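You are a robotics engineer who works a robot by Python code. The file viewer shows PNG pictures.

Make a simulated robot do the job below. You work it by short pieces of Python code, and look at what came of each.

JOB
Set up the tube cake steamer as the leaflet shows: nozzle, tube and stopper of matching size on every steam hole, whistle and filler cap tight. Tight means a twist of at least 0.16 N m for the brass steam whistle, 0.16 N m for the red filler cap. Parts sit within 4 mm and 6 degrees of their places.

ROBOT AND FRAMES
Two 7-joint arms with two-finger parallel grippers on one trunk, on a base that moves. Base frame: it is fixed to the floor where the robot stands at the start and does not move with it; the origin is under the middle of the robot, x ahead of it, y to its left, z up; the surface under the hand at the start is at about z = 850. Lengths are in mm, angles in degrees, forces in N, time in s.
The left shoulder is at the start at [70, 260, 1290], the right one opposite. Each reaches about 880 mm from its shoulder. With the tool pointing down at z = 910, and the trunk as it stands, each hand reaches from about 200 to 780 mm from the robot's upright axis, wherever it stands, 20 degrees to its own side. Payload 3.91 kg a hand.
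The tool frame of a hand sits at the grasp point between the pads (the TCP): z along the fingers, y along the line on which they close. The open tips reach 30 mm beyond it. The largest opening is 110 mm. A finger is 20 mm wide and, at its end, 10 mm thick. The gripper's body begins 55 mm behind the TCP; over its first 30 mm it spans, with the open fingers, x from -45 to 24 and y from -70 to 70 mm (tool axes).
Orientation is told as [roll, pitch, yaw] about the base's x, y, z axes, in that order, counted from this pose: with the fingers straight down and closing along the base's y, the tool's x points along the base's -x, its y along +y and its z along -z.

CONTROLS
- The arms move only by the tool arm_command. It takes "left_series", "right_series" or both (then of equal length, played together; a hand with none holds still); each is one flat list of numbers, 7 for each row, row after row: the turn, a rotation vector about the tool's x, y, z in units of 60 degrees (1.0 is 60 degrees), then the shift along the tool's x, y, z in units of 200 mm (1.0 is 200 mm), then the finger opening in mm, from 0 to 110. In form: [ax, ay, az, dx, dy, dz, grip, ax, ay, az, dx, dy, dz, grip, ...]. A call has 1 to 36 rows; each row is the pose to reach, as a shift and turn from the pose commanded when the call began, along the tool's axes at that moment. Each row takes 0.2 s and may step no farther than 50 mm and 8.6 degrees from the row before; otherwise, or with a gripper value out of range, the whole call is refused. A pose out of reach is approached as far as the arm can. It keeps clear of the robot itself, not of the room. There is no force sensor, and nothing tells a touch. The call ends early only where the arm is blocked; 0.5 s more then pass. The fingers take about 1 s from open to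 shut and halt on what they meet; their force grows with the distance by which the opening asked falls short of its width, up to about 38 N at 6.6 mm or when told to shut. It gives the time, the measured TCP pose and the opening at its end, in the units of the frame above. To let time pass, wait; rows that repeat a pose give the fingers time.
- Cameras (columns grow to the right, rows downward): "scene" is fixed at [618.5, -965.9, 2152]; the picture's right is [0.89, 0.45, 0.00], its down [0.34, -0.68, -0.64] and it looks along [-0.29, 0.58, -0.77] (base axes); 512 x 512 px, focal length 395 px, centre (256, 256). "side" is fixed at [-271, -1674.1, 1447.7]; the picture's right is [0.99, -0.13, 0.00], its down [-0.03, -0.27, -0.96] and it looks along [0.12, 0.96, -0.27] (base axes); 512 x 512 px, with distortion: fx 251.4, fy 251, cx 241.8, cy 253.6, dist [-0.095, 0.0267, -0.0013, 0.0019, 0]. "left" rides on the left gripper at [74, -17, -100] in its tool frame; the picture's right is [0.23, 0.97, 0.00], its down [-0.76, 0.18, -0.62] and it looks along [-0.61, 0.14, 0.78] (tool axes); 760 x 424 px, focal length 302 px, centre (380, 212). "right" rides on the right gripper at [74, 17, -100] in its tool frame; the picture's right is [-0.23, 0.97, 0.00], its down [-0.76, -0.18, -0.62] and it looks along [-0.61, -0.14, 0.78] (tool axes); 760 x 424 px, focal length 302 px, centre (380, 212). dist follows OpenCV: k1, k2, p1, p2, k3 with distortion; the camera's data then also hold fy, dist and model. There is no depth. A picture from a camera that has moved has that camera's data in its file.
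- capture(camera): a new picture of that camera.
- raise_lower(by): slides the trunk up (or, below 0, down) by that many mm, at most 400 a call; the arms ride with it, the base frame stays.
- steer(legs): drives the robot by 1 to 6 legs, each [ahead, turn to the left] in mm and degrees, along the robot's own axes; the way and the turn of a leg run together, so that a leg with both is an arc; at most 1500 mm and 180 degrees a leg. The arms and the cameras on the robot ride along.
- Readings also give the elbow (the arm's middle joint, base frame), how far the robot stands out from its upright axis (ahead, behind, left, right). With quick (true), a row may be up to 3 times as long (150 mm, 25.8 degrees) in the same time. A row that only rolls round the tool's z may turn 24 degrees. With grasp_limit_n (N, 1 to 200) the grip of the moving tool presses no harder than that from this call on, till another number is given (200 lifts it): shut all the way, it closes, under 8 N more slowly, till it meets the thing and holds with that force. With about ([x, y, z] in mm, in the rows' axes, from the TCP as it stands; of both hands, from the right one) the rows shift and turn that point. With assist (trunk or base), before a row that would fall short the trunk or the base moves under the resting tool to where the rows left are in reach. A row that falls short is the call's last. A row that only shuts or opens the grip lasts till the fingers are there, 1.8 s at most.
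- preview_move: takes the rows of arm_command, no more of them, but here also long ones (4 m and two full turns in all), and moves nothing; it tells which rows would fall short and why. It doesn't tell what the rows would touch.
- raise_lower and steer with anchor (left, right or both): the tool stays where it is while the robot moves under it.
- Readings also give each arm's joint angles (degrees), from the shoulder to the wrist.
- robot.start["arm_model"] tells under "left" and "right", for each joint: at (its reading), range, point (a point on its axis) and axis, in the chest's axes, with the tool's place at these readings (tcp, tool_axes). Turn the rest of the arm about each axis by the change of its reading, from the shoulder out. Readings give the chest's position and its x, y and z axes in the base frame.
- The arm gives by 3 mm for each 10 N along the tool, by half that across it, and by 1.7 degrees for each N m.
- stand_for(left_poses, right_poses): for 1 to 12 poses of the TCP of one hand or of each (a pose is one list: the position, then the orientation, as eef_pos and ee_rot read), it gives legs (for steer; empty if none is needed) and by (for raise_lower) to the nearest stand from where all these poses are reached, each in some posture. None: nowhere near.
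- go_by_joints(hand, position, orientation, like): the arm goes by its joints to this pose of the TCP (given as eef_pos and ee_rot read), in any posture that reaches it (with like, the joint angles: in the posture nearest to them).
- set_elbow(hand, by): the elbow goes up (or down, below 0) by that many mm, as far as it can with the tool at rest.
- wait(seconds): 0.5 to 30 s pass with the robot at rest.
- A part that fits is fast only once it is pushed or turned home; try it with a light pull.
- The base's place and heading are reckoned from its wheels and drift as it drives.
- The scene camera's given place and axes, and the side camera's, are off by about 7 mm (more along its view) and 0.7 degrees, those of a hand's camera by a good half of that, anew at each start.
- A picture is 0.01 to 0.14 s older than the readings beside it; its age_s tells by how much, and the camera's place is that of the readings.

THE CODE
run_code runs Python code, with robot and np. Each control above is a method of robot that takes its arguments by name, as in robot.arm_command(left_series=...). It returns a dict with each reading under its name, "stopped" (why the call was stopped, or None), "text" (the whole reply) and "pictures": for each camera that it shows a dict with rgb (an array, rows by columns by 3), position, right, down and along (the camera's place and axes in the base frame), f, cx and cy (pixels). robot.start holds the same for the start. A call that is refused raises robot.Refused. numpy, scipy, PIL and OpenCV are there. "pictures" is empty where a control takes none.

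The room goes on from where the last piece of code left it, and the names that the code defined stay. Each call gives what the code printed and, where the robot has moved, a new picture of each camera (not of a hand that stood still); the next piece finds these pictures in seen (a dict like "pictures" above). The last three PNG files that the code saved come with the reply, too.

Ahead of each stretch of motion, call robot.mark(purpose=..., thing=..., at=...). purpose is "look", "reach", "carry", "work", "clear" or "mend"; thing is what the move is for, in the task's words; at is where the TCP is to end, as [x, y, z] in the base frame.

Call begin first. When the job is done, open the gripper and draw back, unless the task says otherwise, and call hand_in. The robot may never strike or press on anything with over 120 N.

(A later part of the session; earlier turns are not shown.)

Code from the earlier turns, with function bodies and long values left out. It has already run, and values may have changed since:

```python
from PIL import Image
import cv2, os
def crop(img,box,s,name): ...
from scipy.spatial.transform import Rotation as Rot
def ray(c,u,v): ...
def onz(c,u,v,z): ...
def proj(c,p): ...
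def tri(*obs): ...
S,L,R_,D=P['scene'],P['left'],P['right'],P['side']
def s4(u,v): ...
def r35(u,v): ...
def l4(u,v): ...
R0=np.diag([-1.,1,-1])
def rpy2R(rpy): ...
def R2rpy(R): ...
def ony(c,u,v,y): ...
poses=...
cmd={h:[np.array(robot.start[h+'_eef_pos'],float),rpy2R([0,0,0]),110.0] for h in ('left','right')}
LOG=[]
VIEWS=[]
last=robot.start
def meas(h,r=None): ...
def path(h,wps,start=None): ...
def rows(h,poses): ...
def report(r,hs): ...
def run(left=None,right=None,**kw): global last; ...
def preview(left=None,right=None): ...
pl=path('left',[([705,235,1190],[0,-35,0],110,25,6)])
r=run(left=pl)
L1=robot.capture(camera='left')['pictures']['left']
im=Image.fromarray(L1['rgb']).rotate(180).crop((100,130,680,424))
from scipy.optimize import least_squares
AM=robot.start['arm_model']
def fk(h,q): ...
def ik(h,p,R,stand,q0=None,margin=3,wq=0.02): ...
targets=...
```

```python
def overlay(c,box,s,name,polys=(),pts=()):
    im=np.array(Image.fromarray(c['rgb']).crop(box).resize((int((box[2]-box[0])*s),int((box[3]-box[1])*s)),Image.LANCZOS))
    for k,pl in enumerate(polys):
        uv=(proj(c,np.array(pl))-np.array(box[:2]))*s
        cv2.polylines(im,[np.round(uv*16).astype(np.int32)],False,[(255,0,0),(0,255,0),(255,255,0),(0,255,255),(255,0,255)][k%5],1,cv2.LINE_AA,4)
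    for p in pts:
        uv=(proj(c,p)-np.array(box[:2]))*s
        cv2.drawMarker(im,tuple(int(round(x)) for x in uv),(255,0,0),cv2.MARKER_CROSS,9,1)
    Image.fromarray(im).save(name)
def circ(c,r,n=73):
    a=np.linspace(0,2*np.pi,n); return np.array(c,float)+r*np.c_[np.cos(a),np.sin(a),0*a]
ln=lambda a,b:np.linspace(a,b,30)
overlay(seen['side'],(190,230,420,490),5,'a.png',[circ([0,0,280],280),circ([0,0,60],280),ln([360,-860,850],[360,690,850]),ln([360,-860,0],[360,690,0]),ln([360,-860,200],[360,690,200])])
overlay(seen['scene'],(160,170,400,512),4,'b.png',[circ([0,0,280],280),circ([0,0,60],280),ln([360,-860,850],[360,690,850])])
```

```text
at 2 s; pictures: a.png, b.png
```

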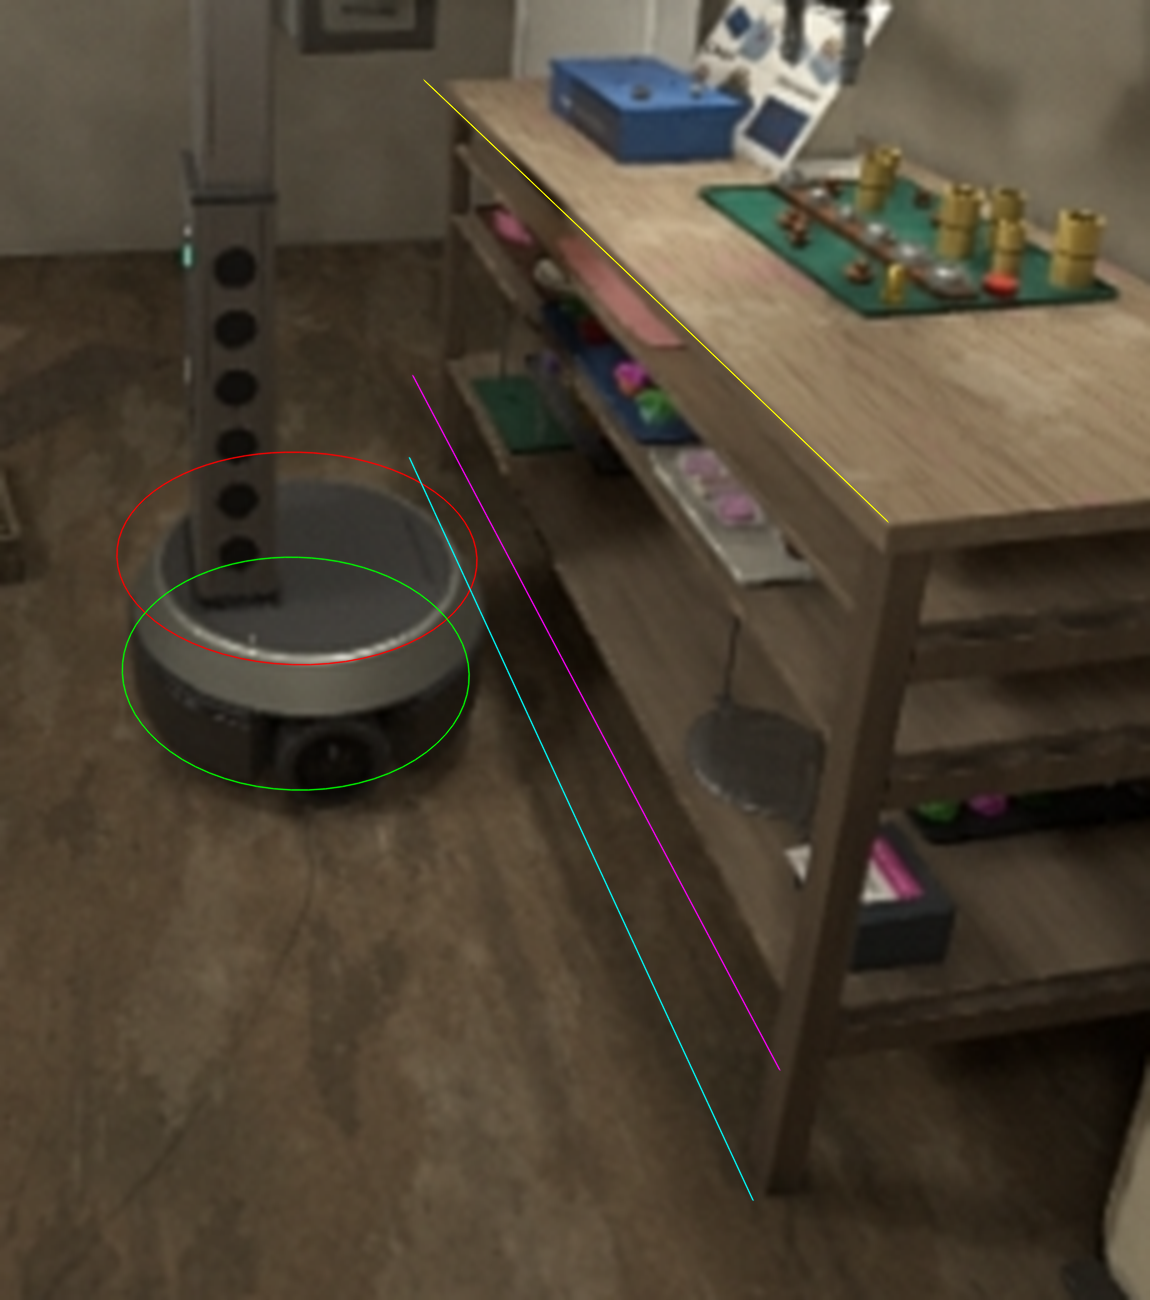

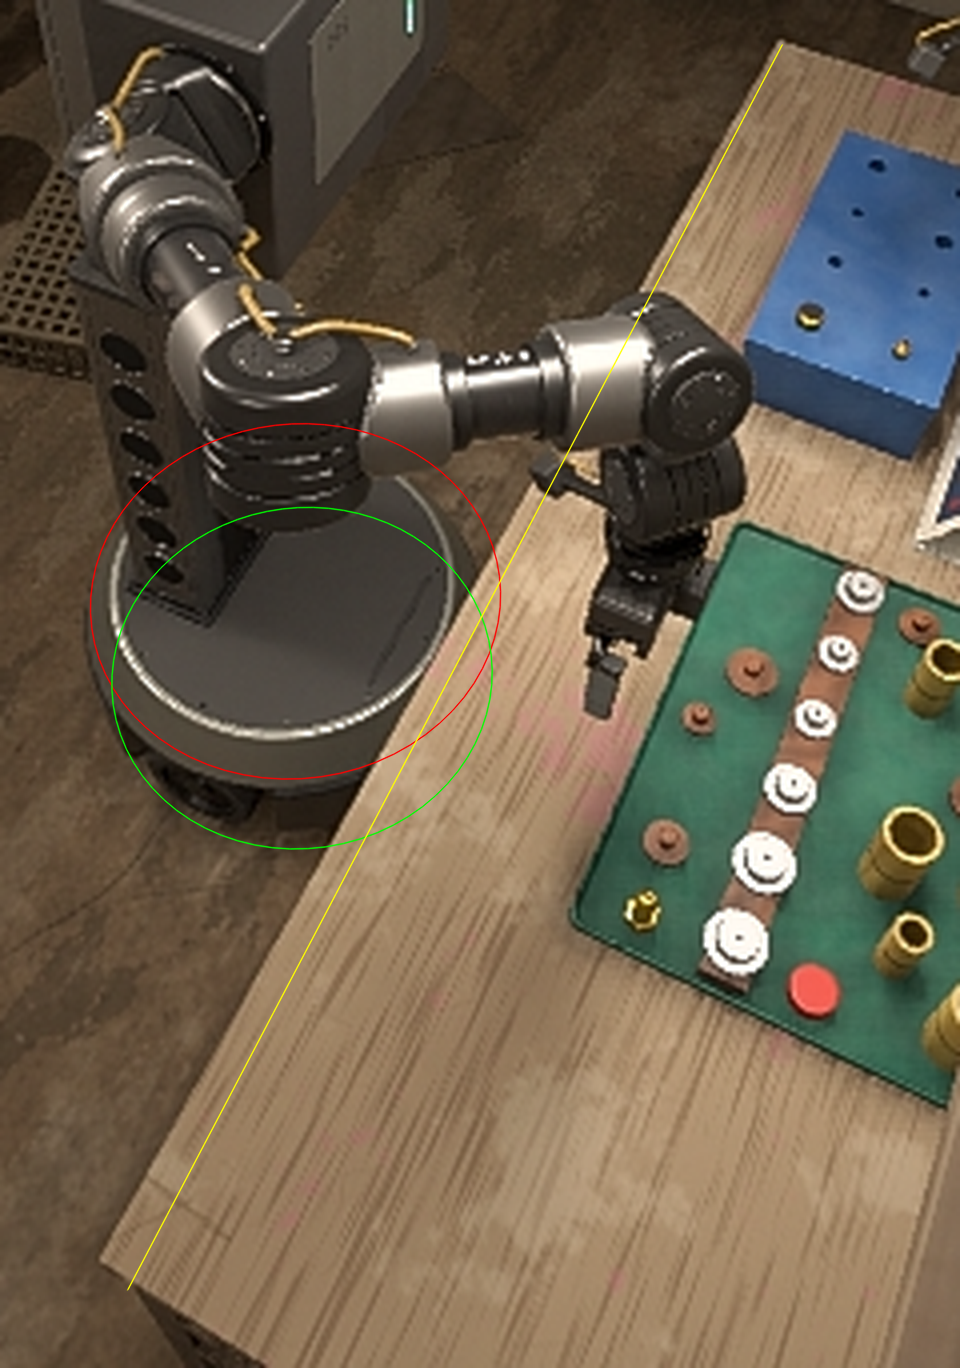

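```python
stand=(55,0,52,1290)
for k,p in targets.items():
    q,e,pts=ik('right',p,rpy2R([0,0,90]),stand,q0=[90,60,-110,70,-70,10,80])
    print('  ',k,q,round(e,1),'elbow',pts[3])
q,e,pts=ik('left',[385,330,1065],rpy2R([0,-59,-12]),stand,q0=last['left_joint angles']); print(q,e,pts)
VIEWS.append(('right',R_,robot.start)); VIEWS.append(('left',L,robot.start))
robot.mark(purpose='reach',thing='steam whistle (stand from which tray and steamer are both in reach)',at=[679,190,1142])
r=robot.steer(legs=[[55,0],[0,52]]); last=r
print(r['text'])
```

```text
tubeL2 [  72.5   81.9 -144.    25.5  -35.7   56.8   27.9] 0.0 elbow [ 633.2 -286.6 1244.8]
   tubeL2up [-21.3 106.3 -56.6  45.8 -20.9  57.9  43.1] 0.1 elbow [ 622.7 -297.5 1359.9]
   tubeS2 [  91.6   71.4 -115.7   69.8  -67.3    8.6   52. ] 0.0 elbow [ 669.2 -204.3 1280.7]
   whistle [  72.8  123.6 -121.4   94.3  -43.8    6.3   22.6] 0.0 elbow [ 449.4 -453.1 1330.1]
   noz [  86.7   86.1 -113.5  109.9  -64.6   -9.    73.8] 0.0 elbow [ 631.6 -294.5 1274.6]
   hM [  93.2   11.  -114.1   44.2  -75.4   18.9   87. ] 0.0 elbow [ 570.   164.5 1298.6]
   hMup [ 108.9    8.7 -123.8   46.2  -81.    34.5   86.6] 0.0 elbow [ 551.5  161.5 1396.1]
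   hL [  92.4   13.4 -103.7   68.6  -78.6    7.   107.6] 0.0 elbow [ 579.9  154.3 1298.7]
   hLup [ 110.4   12.1 -110.8   71.7  -81.    24.   109.8] 0.0 elbow [ 562.4  144.  1411.3]
   cap [  95.4   47.5 -107.3  124.5  -76.9   -4.5  127.9] 0.0 elbow [ 677.5  -46.1 1306.9]
[  86.1   23.1 -106.   123.2  -16.6  -36.4   97.4] 0.019883827677895954 [[ -50.2  170.6 1290.1]
 [-107.2  215.2 1290.1]
 [ -78.1  324.7 1283. ]
 [  18.2  572.  1257.3]
 [ 185.9  419.1 1200.1]
 [ 225.7  363.8 1162.9]
 [ 271.8  354.1 1134.6]]
t: 5.6
left_eef_pos: [298.3, 702.1, 1191.4]
left_ee_rot: [0.1, -34.8, 52.3]
left_width: 110.2
left_joint angles: [116.3, 26.4, -113.7, 84.4, -62.0, -5.1, 148.4]
left_elbow: [-27.3, 557.4, 1432.7]
right_eef_pos: [677.4, 194.2, 1140.9]
right_ee_rot: [-0.2, 0.0, 52.3]
right_width: 110.3
right_joint angles: [118.9, 44.0, -115.1, 95.4, -83.8, 19.8, 138.0]
right_elbow: [656.8, -43.8, 1419.8]
trunk travel left (down, up): [-799.0, 141.0]
robot x, y, heading: [51.8, -3.5, 52.2]
stands out: [731.0, 284.0, 483.0, 584.0]
chest position: [55.2, -0.1, 1289.2]
chest axes: [[0.6112, 0.7915, -0.0002], [-0.7915, 0.6112, 0.0004], [0.0004, -0.0001, 1.0]]
at 6 s; pictures: scene, right, left, side
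```

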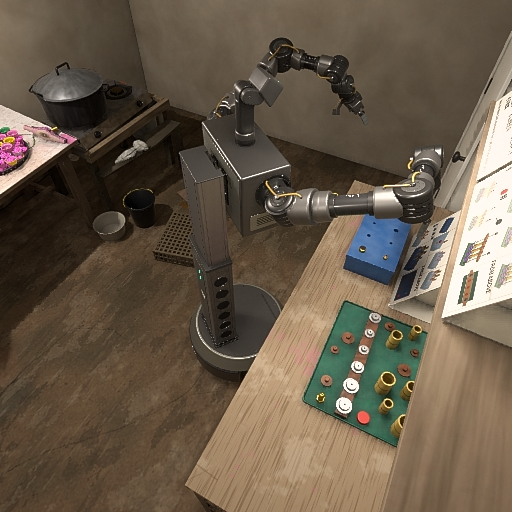

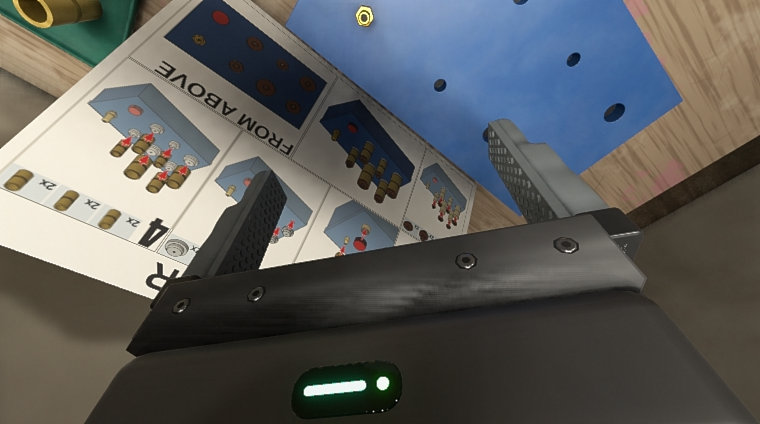

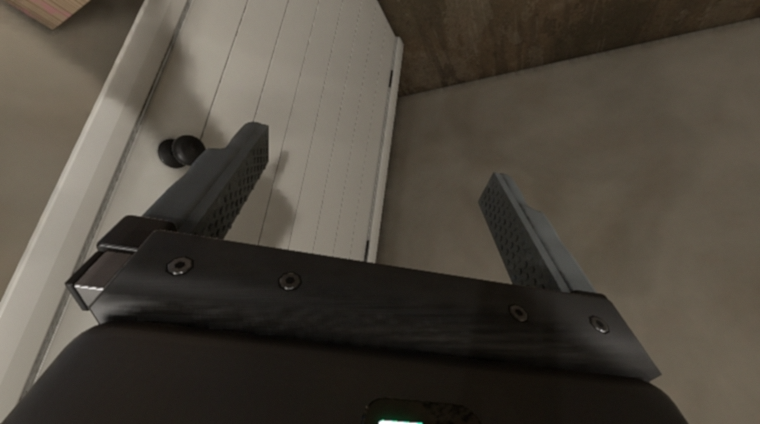

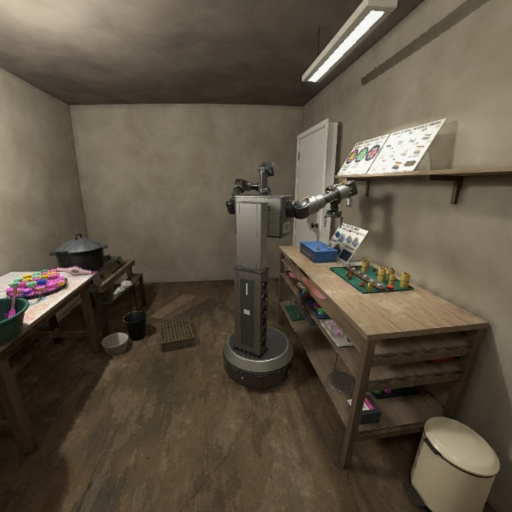

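```python
def snap(h,tag=''):
    rr=robot.capture(camera=h); c=rr['pictures'][h]; c['hand']=h; c['tag']=tag
    c['tcp']=meas(h); c['cmd']=[np.copy(x) for x in cmd[h]]; c['q']=last[h+'_joint angles']; c['w']=last[h+'_width']
    V[h].append(c); return c
V={'left':[],'right':[]}
cmd['right']=[np.array([677.4,194.2,1141.5]),rpy2R([0,0,52.25]),110.]
cmd['left']=[np.array([298.3,702.1,1191.]),rpy2R([0,-35,52.25]),110.]
c=snap('right','steamer0')
p,R=c['tcp']; print(R.T@(c['position']-p),R.T@np.c_[c['right'],c['down'],c['along']]*100)
HE={}
for h in ('left','right'):
    cc=robot.start['pictures'][h]; p,R=meas(h,robot.start)
    print(h,R.T@(cc['position']-p)); 
    HE[h]=[np.array([74,17 if h=='right' else -17,-100.]),Rot.from_matrix(R.T@np.c_[cc['right'],cc['down'],cc['along']]).as_matrix()]
    print(np.round(HE[h][1],4).tolist())
def camat(h,p,R,rgb=None):
    t,Q=HE[h]; M=R@Q
    return dict(position=np.array(p)+R@t,right=M[:,0],down=M[:,1],along=M[:,2],f=301.6,cx=380.,cy=212.,rgb=rgb)
key=[[555,385,955],[555,305,955],[555,230,955],[555,145,955],[650,385,955],[650,145,955],[650,385,1050],[555,385,1050],[555,145,1000],[555,230,1050],[650,230,1050]]
for pose in [([385,330,1065],[0,-59,-12]),([400,320,1060],[0,-62,-14]),([400,300,1050],[0,-66,-10])]:
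    cc=camat('left',pose[0],rpy2R(pose[1])); print(cc['position']); print(np.round(proj(cc,key)).astype(int).tolist())
crop(c['rgb'],(80,0,500,260),3.5,'a.png')
```

```text
[  75.2   16.8 -102.7] [[-22.6 -76.2 -60.6]
 [ 97.4 -17.9 -13.8]
 [ -0.4 -62.2  78.3]]
left [  73.2  -18.6 -100.5]
[[0.2288, -0.7601, -0.6081], [0.9735, 0.1802, 0.141], [0.0024, -0.6243, 0.7812]]
right [  73.2   17.  -100. ]
[[-0.2255, -0.763, -0.6058], [0.9742, -0.1775, -0.1391], [-0.0014, -0.6216, 0.7834]]
[ 260.3  339.1 1053.1]
[[478, 85], [393, 70], [316, 56], [232, 41], [460, 110], [275, 75], [443, 185], [455, 187], [226, 89], [300, 156], [325, 162]]
[ 276.5  333.3 1041.6]
[[505, 78], [412, 62], [329, 47], [241, 32], [482, 102], [286, 66], [462, 183], [476, 189], [235, 82], [311, 154], [338, 157]]
[ 277.4  304.3 1023.1]
[[518, 81], [424, 61], [337, 42], [241, 22], [488, 97], [284, 53], [465, 178], [485, 191], [236, 77], [319, 154], [341, 151]]
at 6 s; pictures: a.png
```

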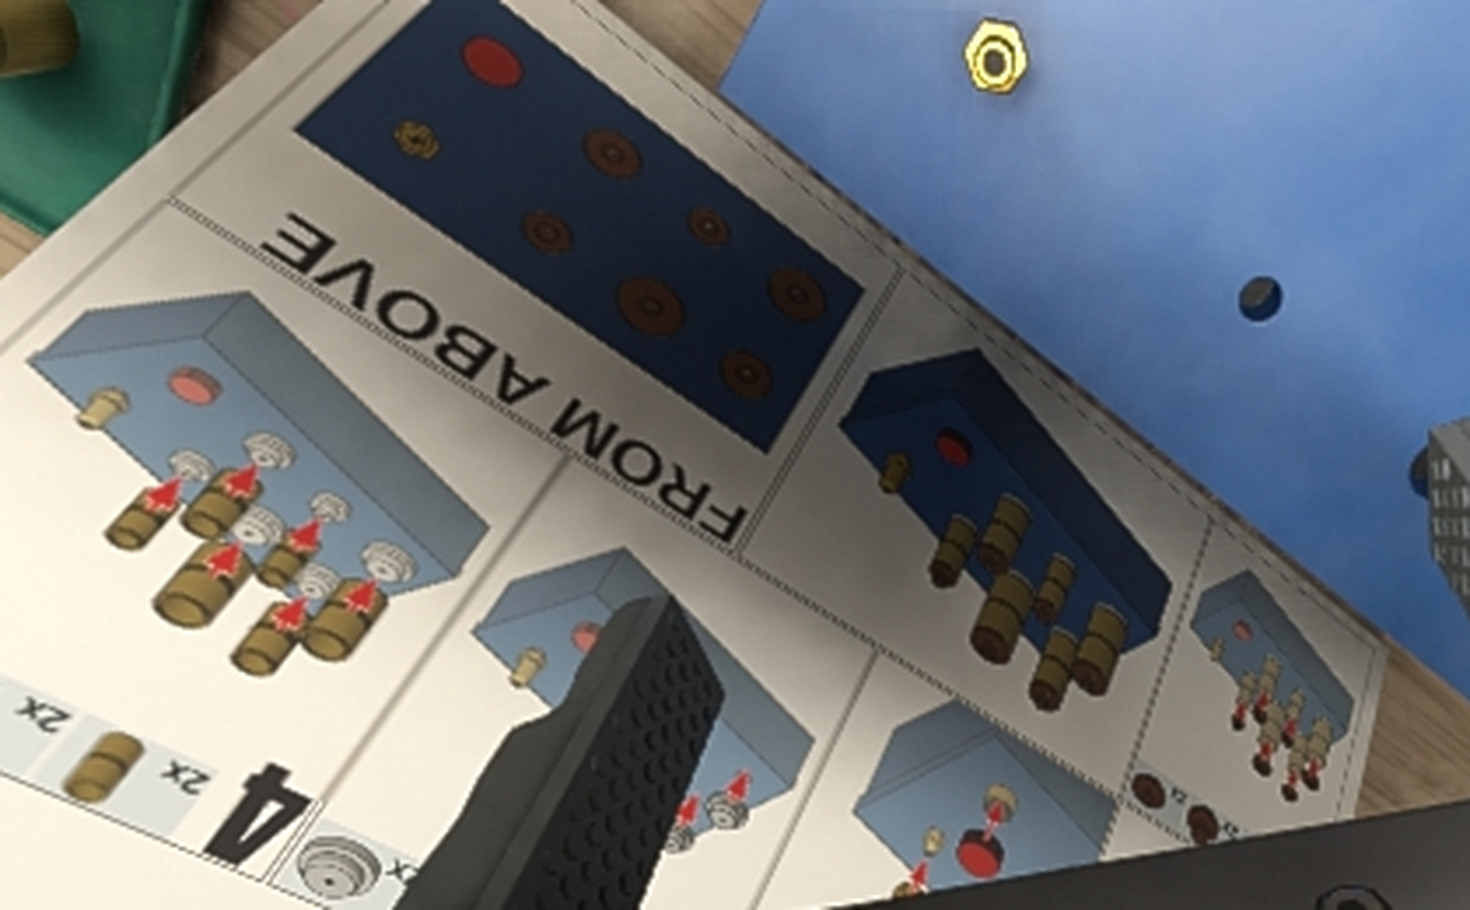

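```python
pr=path('right',[([700,-320,1090],[0,0,110],110,45,8)])
pl=path('left',[([385,330,1065],[0,-59,-12],110,36,6)])
print(len(pr),len(pl))
n=max(len(pr),len(pl)); preview(left=pl+[pl[-1]]*(n-len(pl)),right=pr+[pr[-1]]*(n-len(pr)))
robot.mark(purpose='reach',thing='steam whistle',at=[700,-320,1090])
r=run(left=pl,right=pr)
c=snap('right','tray1'); cl=snap('left','post0')
for cc in (c,cl):
    p,R=cc['tcp']; print(R.T@(cc['position']-p), cc['cmd'][1].T@(cc['position']-cc['cmd'][0]))
crop(c['rgb'],(0,0,760,280),2.2,'a.png'); crop(cl['rgb'],(160,0,600,220),3.5,'b.png')
```

```text
12 12
right hand would fall short: row 5, 6, 7, 8, 9, 10, 11, 12 (row 5: joint 3, 5 at its end (1 is at the shoulder); short by 11.0 mm and 1.0 degrees; another posture of the arm reaches the last pose; with assist the robot looks for a place from which the rows are in reach)
left t 7.8 pos [ 333.5  548.1 1141.1] rot [ -4.7 -44.6  29. ] w 110.2 | meas-cmd [-51.5 218.1  76.1] [-5.1, 14.05, 37.07] q [110.3, 30.9, -110.2, 113.9, -46.0, -23.1, 143.3]
right t 7.8 pos [ 686.8  -10.8 1121.5] rot [-0.2  0.1 75.6] w 110.3 | meas-cmd [-13.2 309.2  31.5] [-0.09, -0.21, -34.4] q [150.0, 70.4, -145.8, 118.9, -84.1, 16.0, 107.1]
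[  74.3   16.1 -100.7] [-243.2  -37.9 -132.3]
[  73.9  -18.2 -102. ] [  10.8  113.2 -207.7]
at 8 s; pictures: scene, right, left, side, a.png, b.png
```

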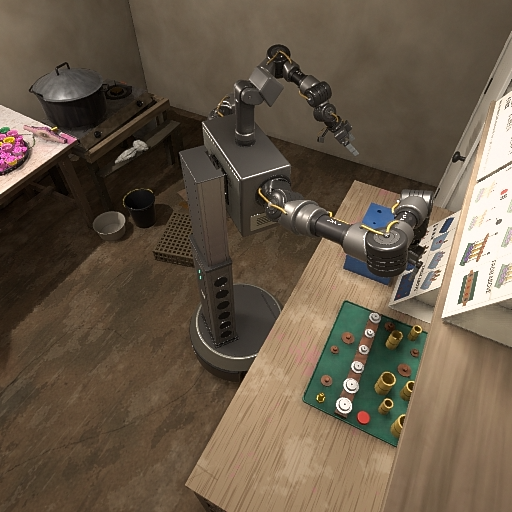

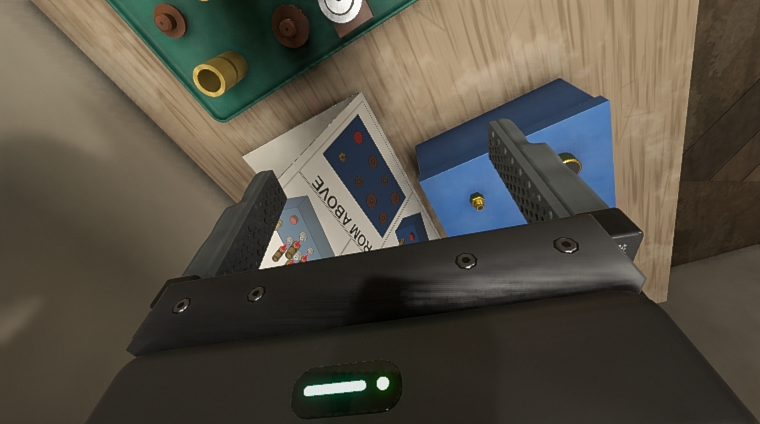

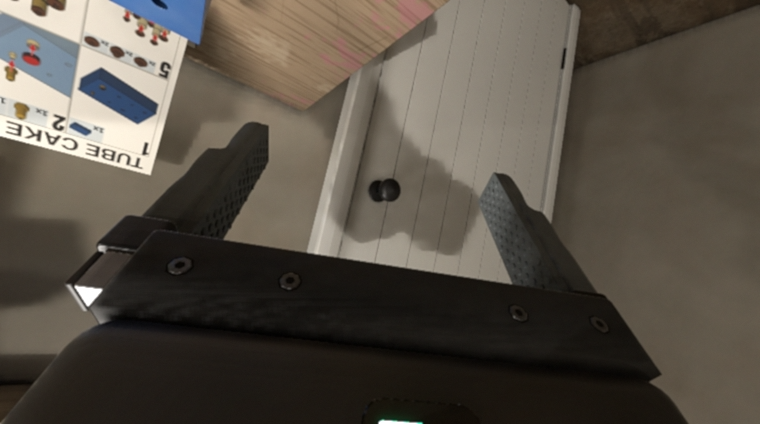

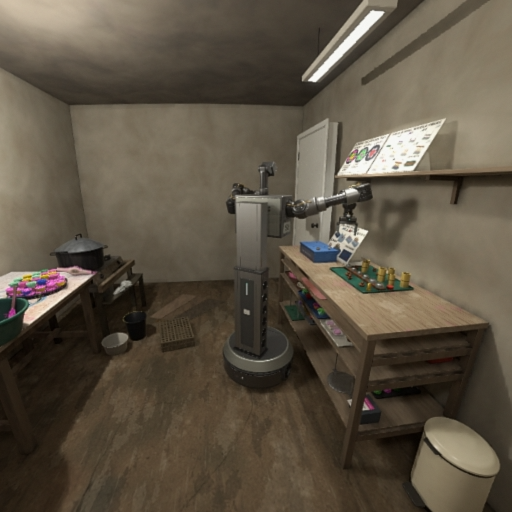

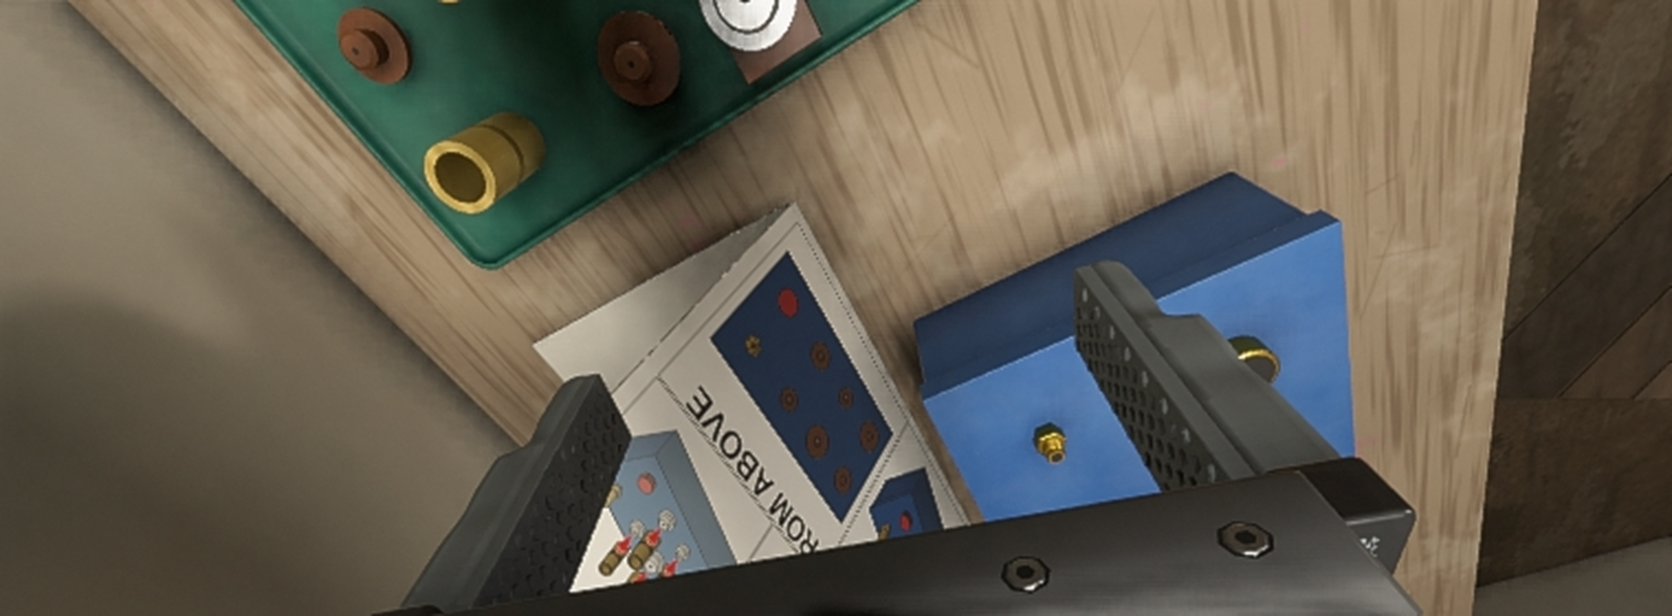

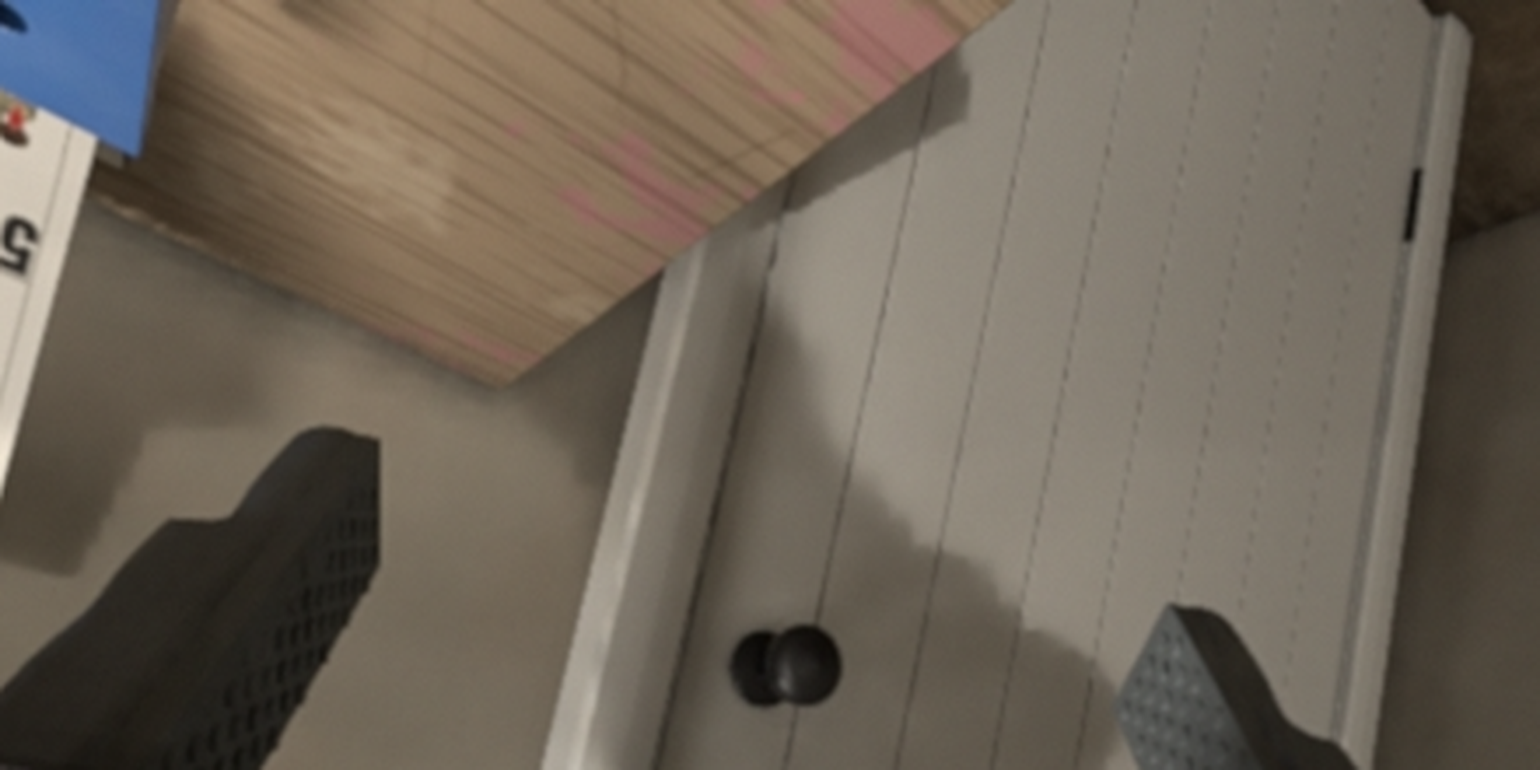

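```python
print(r['text'])
for h in ('left','right'):
    p,R=meas(h); cmd[h]=[p,R,110.]
    V[h][-1]['cmd']=[p,R,110.]
for tz in (1290,1330,1370):
    st=(55,0,52.2,tz); print('trunk',tz)
    for z in (1040,1080,1120):
        out=[]
        for x,y in [(620,-445),(700,-320),(690,-200),(680,-100),(680,0),(650,145),(555,145),(555,230),(555,385),(650,385)]:
            q,e,pts=ik('right',[x,y,z],rpy2R([0,0,90]),st,q0=[110,60,-120,90,-75,10,80],margin=2)
            out.append('%d:(%d,%d|%d)'%(e,q[2],q[4],pts[3][2]))
        print(z,' '.join(out))
    for p in ([863,-436,935],[863,-436,1030],[845,-70,930],[650,385,985],[758,-457,885]):
        q,e,pts=ik('right',p,rpy2R([0,0,90]),st,q0=[70,80,-110,40,-50,40,40],margin=2); print('   ',p,q,round(e,1),pts[3])
```

```text
t: 7.8
left_eef_pos: [333.5, 548.1, 1141.1]
left_ee_rot: [-4.7, -44.6, 29.0]
left_width: 110.2
left_joint angles: [110.3, 30.9, -110.2, 113.9, -46.0, -23.1, 143.3]
left_elbow: [-46.2, 572.3, 1395.5]
right_eef_pos: [686.8, -10.8, 1121.5]
right_ee_rot: [-0.2, 0.1, 75.6]
right_width: 110.3
right_joint angles: [150.0, 70.4, -145.8, 118.9, -84.1, 16.0, 107.1]
right_elbow: [635.5, -244.4, 1401.8]
right hand out of reach, approached as far as the arm can: row 5 (row 5: joint 3, 5 at its end (1 is at the shoulder); short by 9.0 mm and 1.0 degrees)
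left joints allow a turn about the tool's z of: [320.0, -30.0]
right joints allow a turn about the tool's z of: [60.0, -280.0]
trunk travel left (down, up): [-799.0, 141.0]
robot x, y, heading: [51.8, -3.6, 52.2]
stands out: [658.0, 284.0, 503.0, 691.0]
chest position: [52.5, 0.1, 1288.8]
chest axes: [[0.6113, 0.7914, -0.0006], [-0.7914, 0.6113, -0.0001], [0.0003, 0.0006, 1.0]]
trunk 1290
1040 0:(-89,-81|1335) 0:(-81,-81|1336) 0:(-70,-81|1337) 43:(-144,-81|1316) 0:(-124,-81|1337) 0:(-116,-75|1359) 0:(-115,-73|1370) 0:(-110,-74|1365) 0:(-109,-76|1348) 0:(-119,-74|1343)
1080 0:(-82,-81|1371) 0:(-71,-81|1371) 0:(-55,-81|1372) 67:(-144,-81|1341) 0:(-136,-81|1372) 0:(-114,-79|1380) 0:(-113,-75|1396) 0:(-109,-76|1391) 0:(-109,-79|1374) 0:(-120,-77|1369)
1120 0:(-77,-81|1405) 0:(-62,-81|1406) 0:(-44,-81|1406) 88:(-144,-81|1369) 0:(-144,-81|1406) 0:(-115,-81|1406) 0:(-111,-78|1421) 0:(-108,-79|1416) 0:(-108,-81|1400) 0:(-122,-79|1393)
    [863, -436, 935] [  63.6   81.2 -133.4   21.7  -40.5   57.5   22.9] 0.0 [ 634.3 -282.  1235.3]
    [863, -436, 1030] [-20.5 104.8 -55.1  44.9 -25.   56.8  39.6] 0.1 [ 623.1 -299.4 1351.5]
    [845, -70, 930] [  87.4   72.2 -108.9   69.1  -69.6    6.7   50.5] 0.0 [ 668.5 -206.4 1273.6]
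    [650, 385, 985] [  91.8   11.9 -109.8   44.7  -77.3   14.9   86.4] 0.0 [ 572.9  163.  1291.2]
    [758, -457, 885] [  65.1  101.1 -125.2   61.3  -35.1   28.9   26.1] 0.0 [ 569.3 -375.1 1294. ]
trunk 1330
1040 0:(-97,-74|1367) 0:(-93,-81|1339) 0:(-89,-81|1340) 0:(-47,-81|1340) 0:(-121,-77|1358) 0:(-117,-72|1377) 0:(-116,-71|1382) 0:(-112,-72|1377) 0:(-110,-74|1361) 0:(-119,-71|1357)
1080 0:(-89,-81|1375) 0:(-81,-81|1376) 0:(-70,-81|1377) 43:(-144,-81|1356) 0:(-124,-81|1377) 0:(-116,-75|1399) 0:(-115,-73|1410) 0:(-110,-74|1405) 0:(-109,-76|1388) 0:(-119,-74|1383)
1120 0:(-82,-81|1411) 0:(-71,-81|1411) 0:(-55,-81|1412) 67:(-144,-81|1381) 0:(-136,-81|1412) 0:(-114,-79|1420) 0:(-113,-75|1436) 0:(-109,-76|1431) 0:(-109,-79|1414) 0:(-120,-77|1409)
    [863, -436, 935] [  45.2   79.2 -123.8   21.6  -23.1   58.6   38.3] 0.0 [ 627.5 -284.8 1250.1]
    [863, -436, 1030] [  75.5   79.2 -144.3   12.5  -56.    63.8    8.5] 0.0 [ 643.1 -267.1 1283.5]
    [845, -70, 930] [  81.6   70.  -110.2   66.2  -63.     8.3   51. ] 0.0 [ 670.5 -194.6 1296.7]
    [650, 385, 985] [  87.6   10.6 -110.3   40.9  -74.3   14.    84.9] 0.0 [ 566.3  168.2 1303.7]
    [758, -457, 885] [  62.2   94.3 -140.4   58.6  -14.1   32.6   41.1] 0.0 [ 590.9 -351.5 1313.1]
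trunk 1370
1040 0:(-106,-65|1401) 0:(-104,-79|1352) 0:(-112,-81|1342) 0:(-121,-77|1360) 0:(-123,-70|1386) 0:(-117,-68|1394) 0:(-117,-68|1394) 0:(-113,-69|1389) 0:(-111,-71|1374) 0:(-120,-68|1370)
1080 0:(-97,-74|1407) 0:(-93,-81|1379) 0:(-89,-81|1380) 0:(-47,-81|1380) 0:(-121,-77|1398) 0:(-117,-72|1417) 0:(-116,-71|1422) 0:(-112,-72|1417) 0:(-110,-74|1401) 0:(-119,-71|1397)
1120 0:(-89,-81|1415) 0:(-81,-81|1416) 0:(-70,-81|1417) 43:(-144,-81|1396) 0:(-124,-81|1417) 0:(-116,-75|1439) 0:(-115,-73|1450) 0:(-110,-74|1445) 0:(-109,-76|1428) 0:(-119,-74|1423)
    [863, -436, 935] [  23.7   72.6 -114.5   10.6   -0.5   63.1   58.9] 3.8 [ 609.1 -285.2 1236.5]
    [863, -436, 1030] [  68.1   80.9 -136.1   19.6  -46.    58.3   17.9] 0.0 [ 636.7 -278.5 1319.2]
    [845, -70, 930] [  75.6   67.  -110.9   62.   -56.8   10.2   51.3] 0.0 [ 671.4 -179.6 1316. ]
    [650, 385, 985] [  83.4    8.1 -112.    34.6  -71.1   14.7   82.4] 0.0 [ 552.8  176.5 1314.9]
    [758, -457, 885] [  24.3   85.5 -121.    51.5    8.    34.1   59.1] 0.0 [ 604.9 -327.4 1312.2]
at 8 s; pictures: none, as the robot has not moved
```

```python
_run=run
def run(left=None,right=None,check=True,**kw):
    ps={h:list(x) for h,x in (('left',left),('right',right)) if x}
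    n=max(len(x) for x in ps.values())
    for h in ps: ps[h]+= [ps[h][-1]]*(n-len(ps[h]))
    if check:
        t=robot.preview_move(**{h+'_series':rows(h,ps[h]) for h in ps})['text']
        if 'every row is in reach' not in t: raise RuntimeError('not run: '+t)
    r=_run(**ps,**kw)
    if 'out of reach' in r['text']: print('SHORT',r['text'])
    return r
robot.mark(purpose='reach',thing='steam whistle',at=[700,-320,1030])
r=robot.raise_lower(by=50,anchor='both'); last=r; print(r['text'])
for h in ('left','right'):
    p,R=meas(h); cmd[h]=[p,R,110.]
cmd['right'][1]=rpy2R([0,0,last['right_ee_rot'][2]])
pr=path('right',[([690,-60,1035],[0,0,84],110,45,8),([700,-320,1030],[0,0,115],110,45,8)])
pl=path('left',[([385,330,1065],[0,-59,-12],110,32,6)])
print(len(pr),len(pl))
r=run(left=pl,right=pr)
c=snap('right','tray1'); cl=snap('left','post0')
for cc in (c,cl):
    p,R=cc['tcp']; print(R.T@(cc['position']-p), cc['cmd'][1].T@(cc['position']-cc['cmd'][0]))
crop(c['rgb'],(0,0,760,280),2.2,'a.png'); crop(cl['rgb'],(160,0,600,220),3.5,'b.png')
```

```text
t: 9.3
left_eef_pos: [333.4, 546.1, 1142.1]
left_ee_rot: [-4.7, -44.6, 28.9]
left_width: 110.2
left_joint angles: [104.7, 30.9, -111.9, 113.2, -41.8, -28.0, 139.3]
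left_elbow: [-37.9, 578.3, 1411.8]
right_eef_pos: [686.4, -10.7, 1120.7]
right_ee_rot: [-0.2, 0.0, 75.6]
right_width: 110.3
right_joint angles: [143.1, 72.0, -146.8, 119.2, -78.7, 10.0, 107.5]
right_elbow: [645.5, -240.6, 1428.5]
trunk travel left (down, up): [-849.0, 91.0]
robot x, y, heading: [51.8, -3.5, 52.2]
stands out: [657.0, 284.0, 503.0, 694.0]
chest position: [55.3, 0.0, 1335.8]
chest axes: [[0.6113, 0.7914, -0.0001], [-0.7914, 0.6113, 0.0002], [0.0002, 0.0, 1.0]]
9 8
left t 12.7 pos [ 383.2  332.6 1062.4] rot [ -0.4 -59.  -11.6] w 110.2 | meas-cmd [-1.8  2.6 -2.6] [-0.2, 0.04, 0.06] q [80.2, 22.5, -111.7, 118.7, -6.0, -35.7, 86.8]
right t 12.7 pos [ 698.3 -322.5 1028.5] rot [  0.1  -0.1 114.8] w 110.3 | meas-cmd [-1.7 -2.5 -1.5] [0.05, 0.13, -0.2] q [67.7, 115.6, -93.6, 101.7, -64.7, 4.6, 14.3]
[ 73.1  17.7 -99.8] [ 74.8  20.4 -98.2]
[ 72.6 -19.6 -99.4] [  76.   -17.5 -100. ]
at 13 s; pictures: scene, right, left, side, a.png, b.png
```

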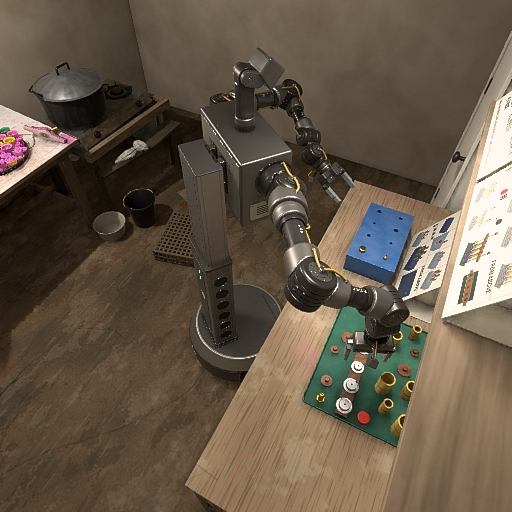

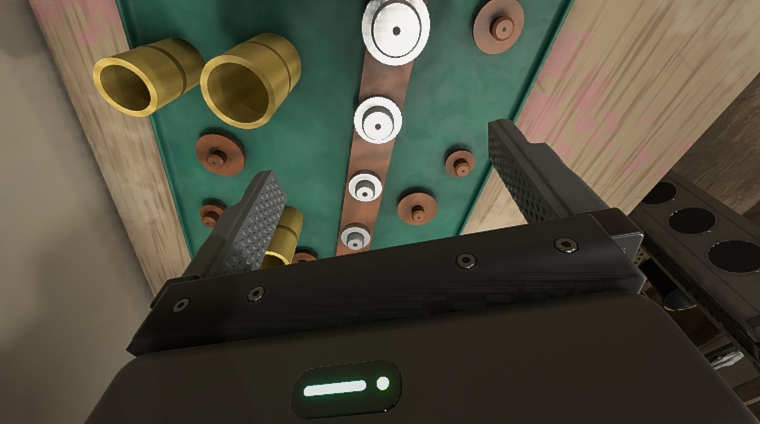

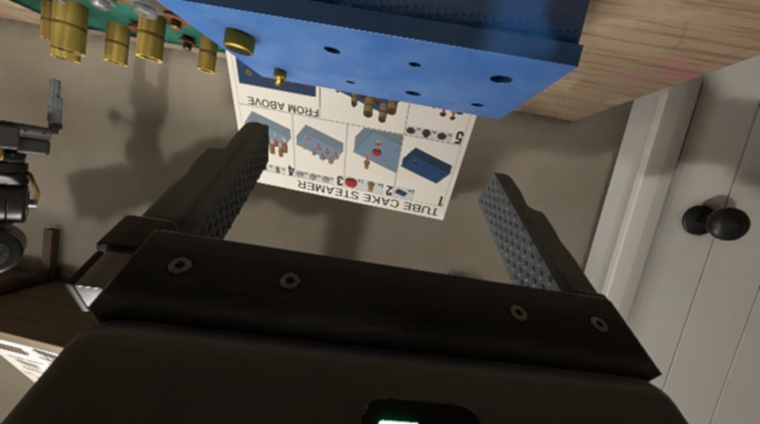

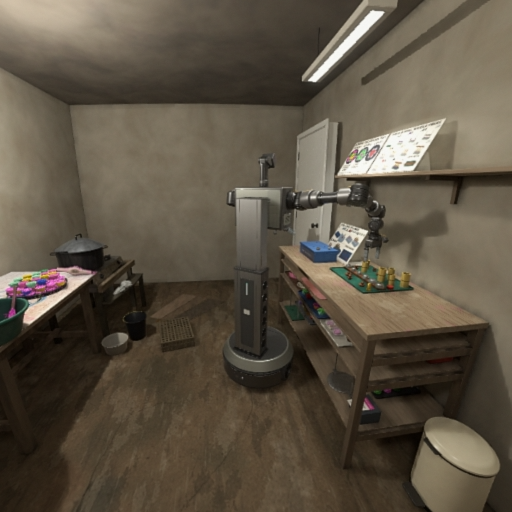

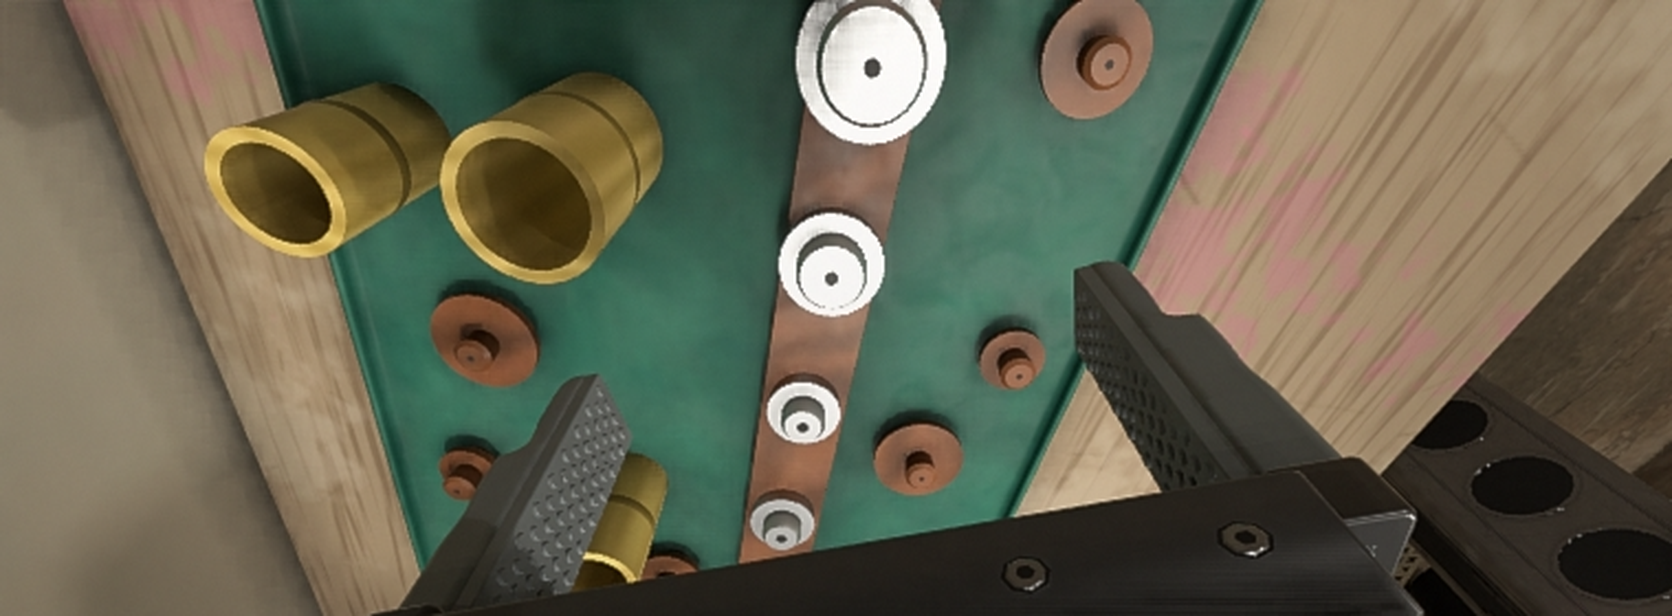

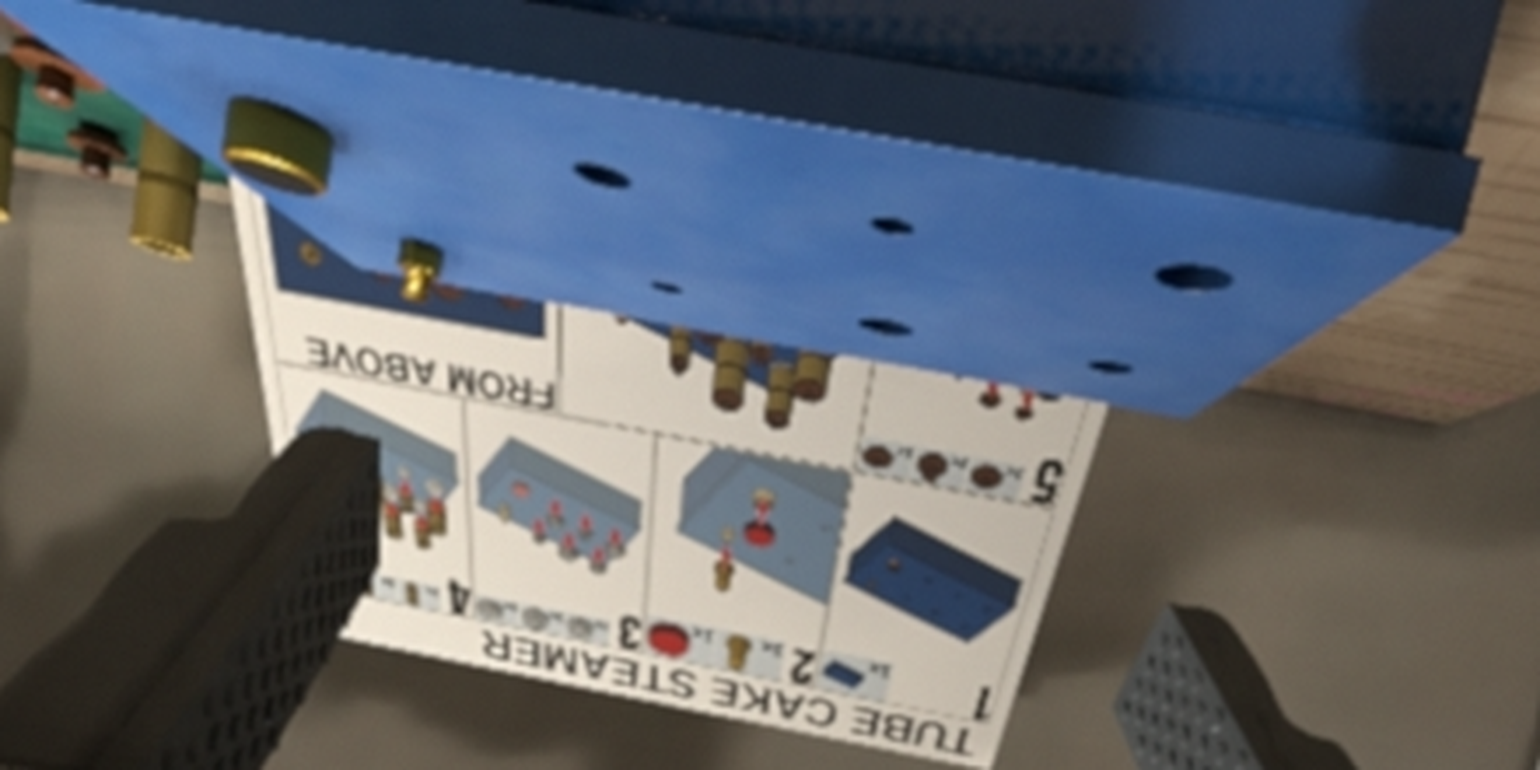

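```python
print(onz(*r35(172,519),895),onz(*r35(184,470),862))
pr=path('right',[([625,-452,965],[0,0,195],50,30,8)])
robot.mark(purpose='reach',thing='steam whistle',at=[625,-452,965])
r=run(right=pr)
c=snap('right','pre_whistle')
p,R=c['tcp']; print(R.T@(c['position']-p), c['cmd'][1].T@(c['position']-c['cmd'][0]))
crop(c['rgb'],(200,0,600,260),4,'a.png')
```

```text
[ 615.6 -458.8  895. ] [ 611.8 -457.2  862. ]
right t 15.2 pos [ 623.2 -451.4  963.8] rot [  -0.1    0.  -165.2] w 49.8 | meas-cmd [-1.8  0.6 -1.2] [0.1, 0.03, -0.2] q [59.5, 122.1, -119.0, 95.1, -33.7, 11.5, -77.9]
[  73.6   17.8 -102.4] [  72.    17.2 -101.2]
at 15 s; pictures: scene, right, side, a.png
```

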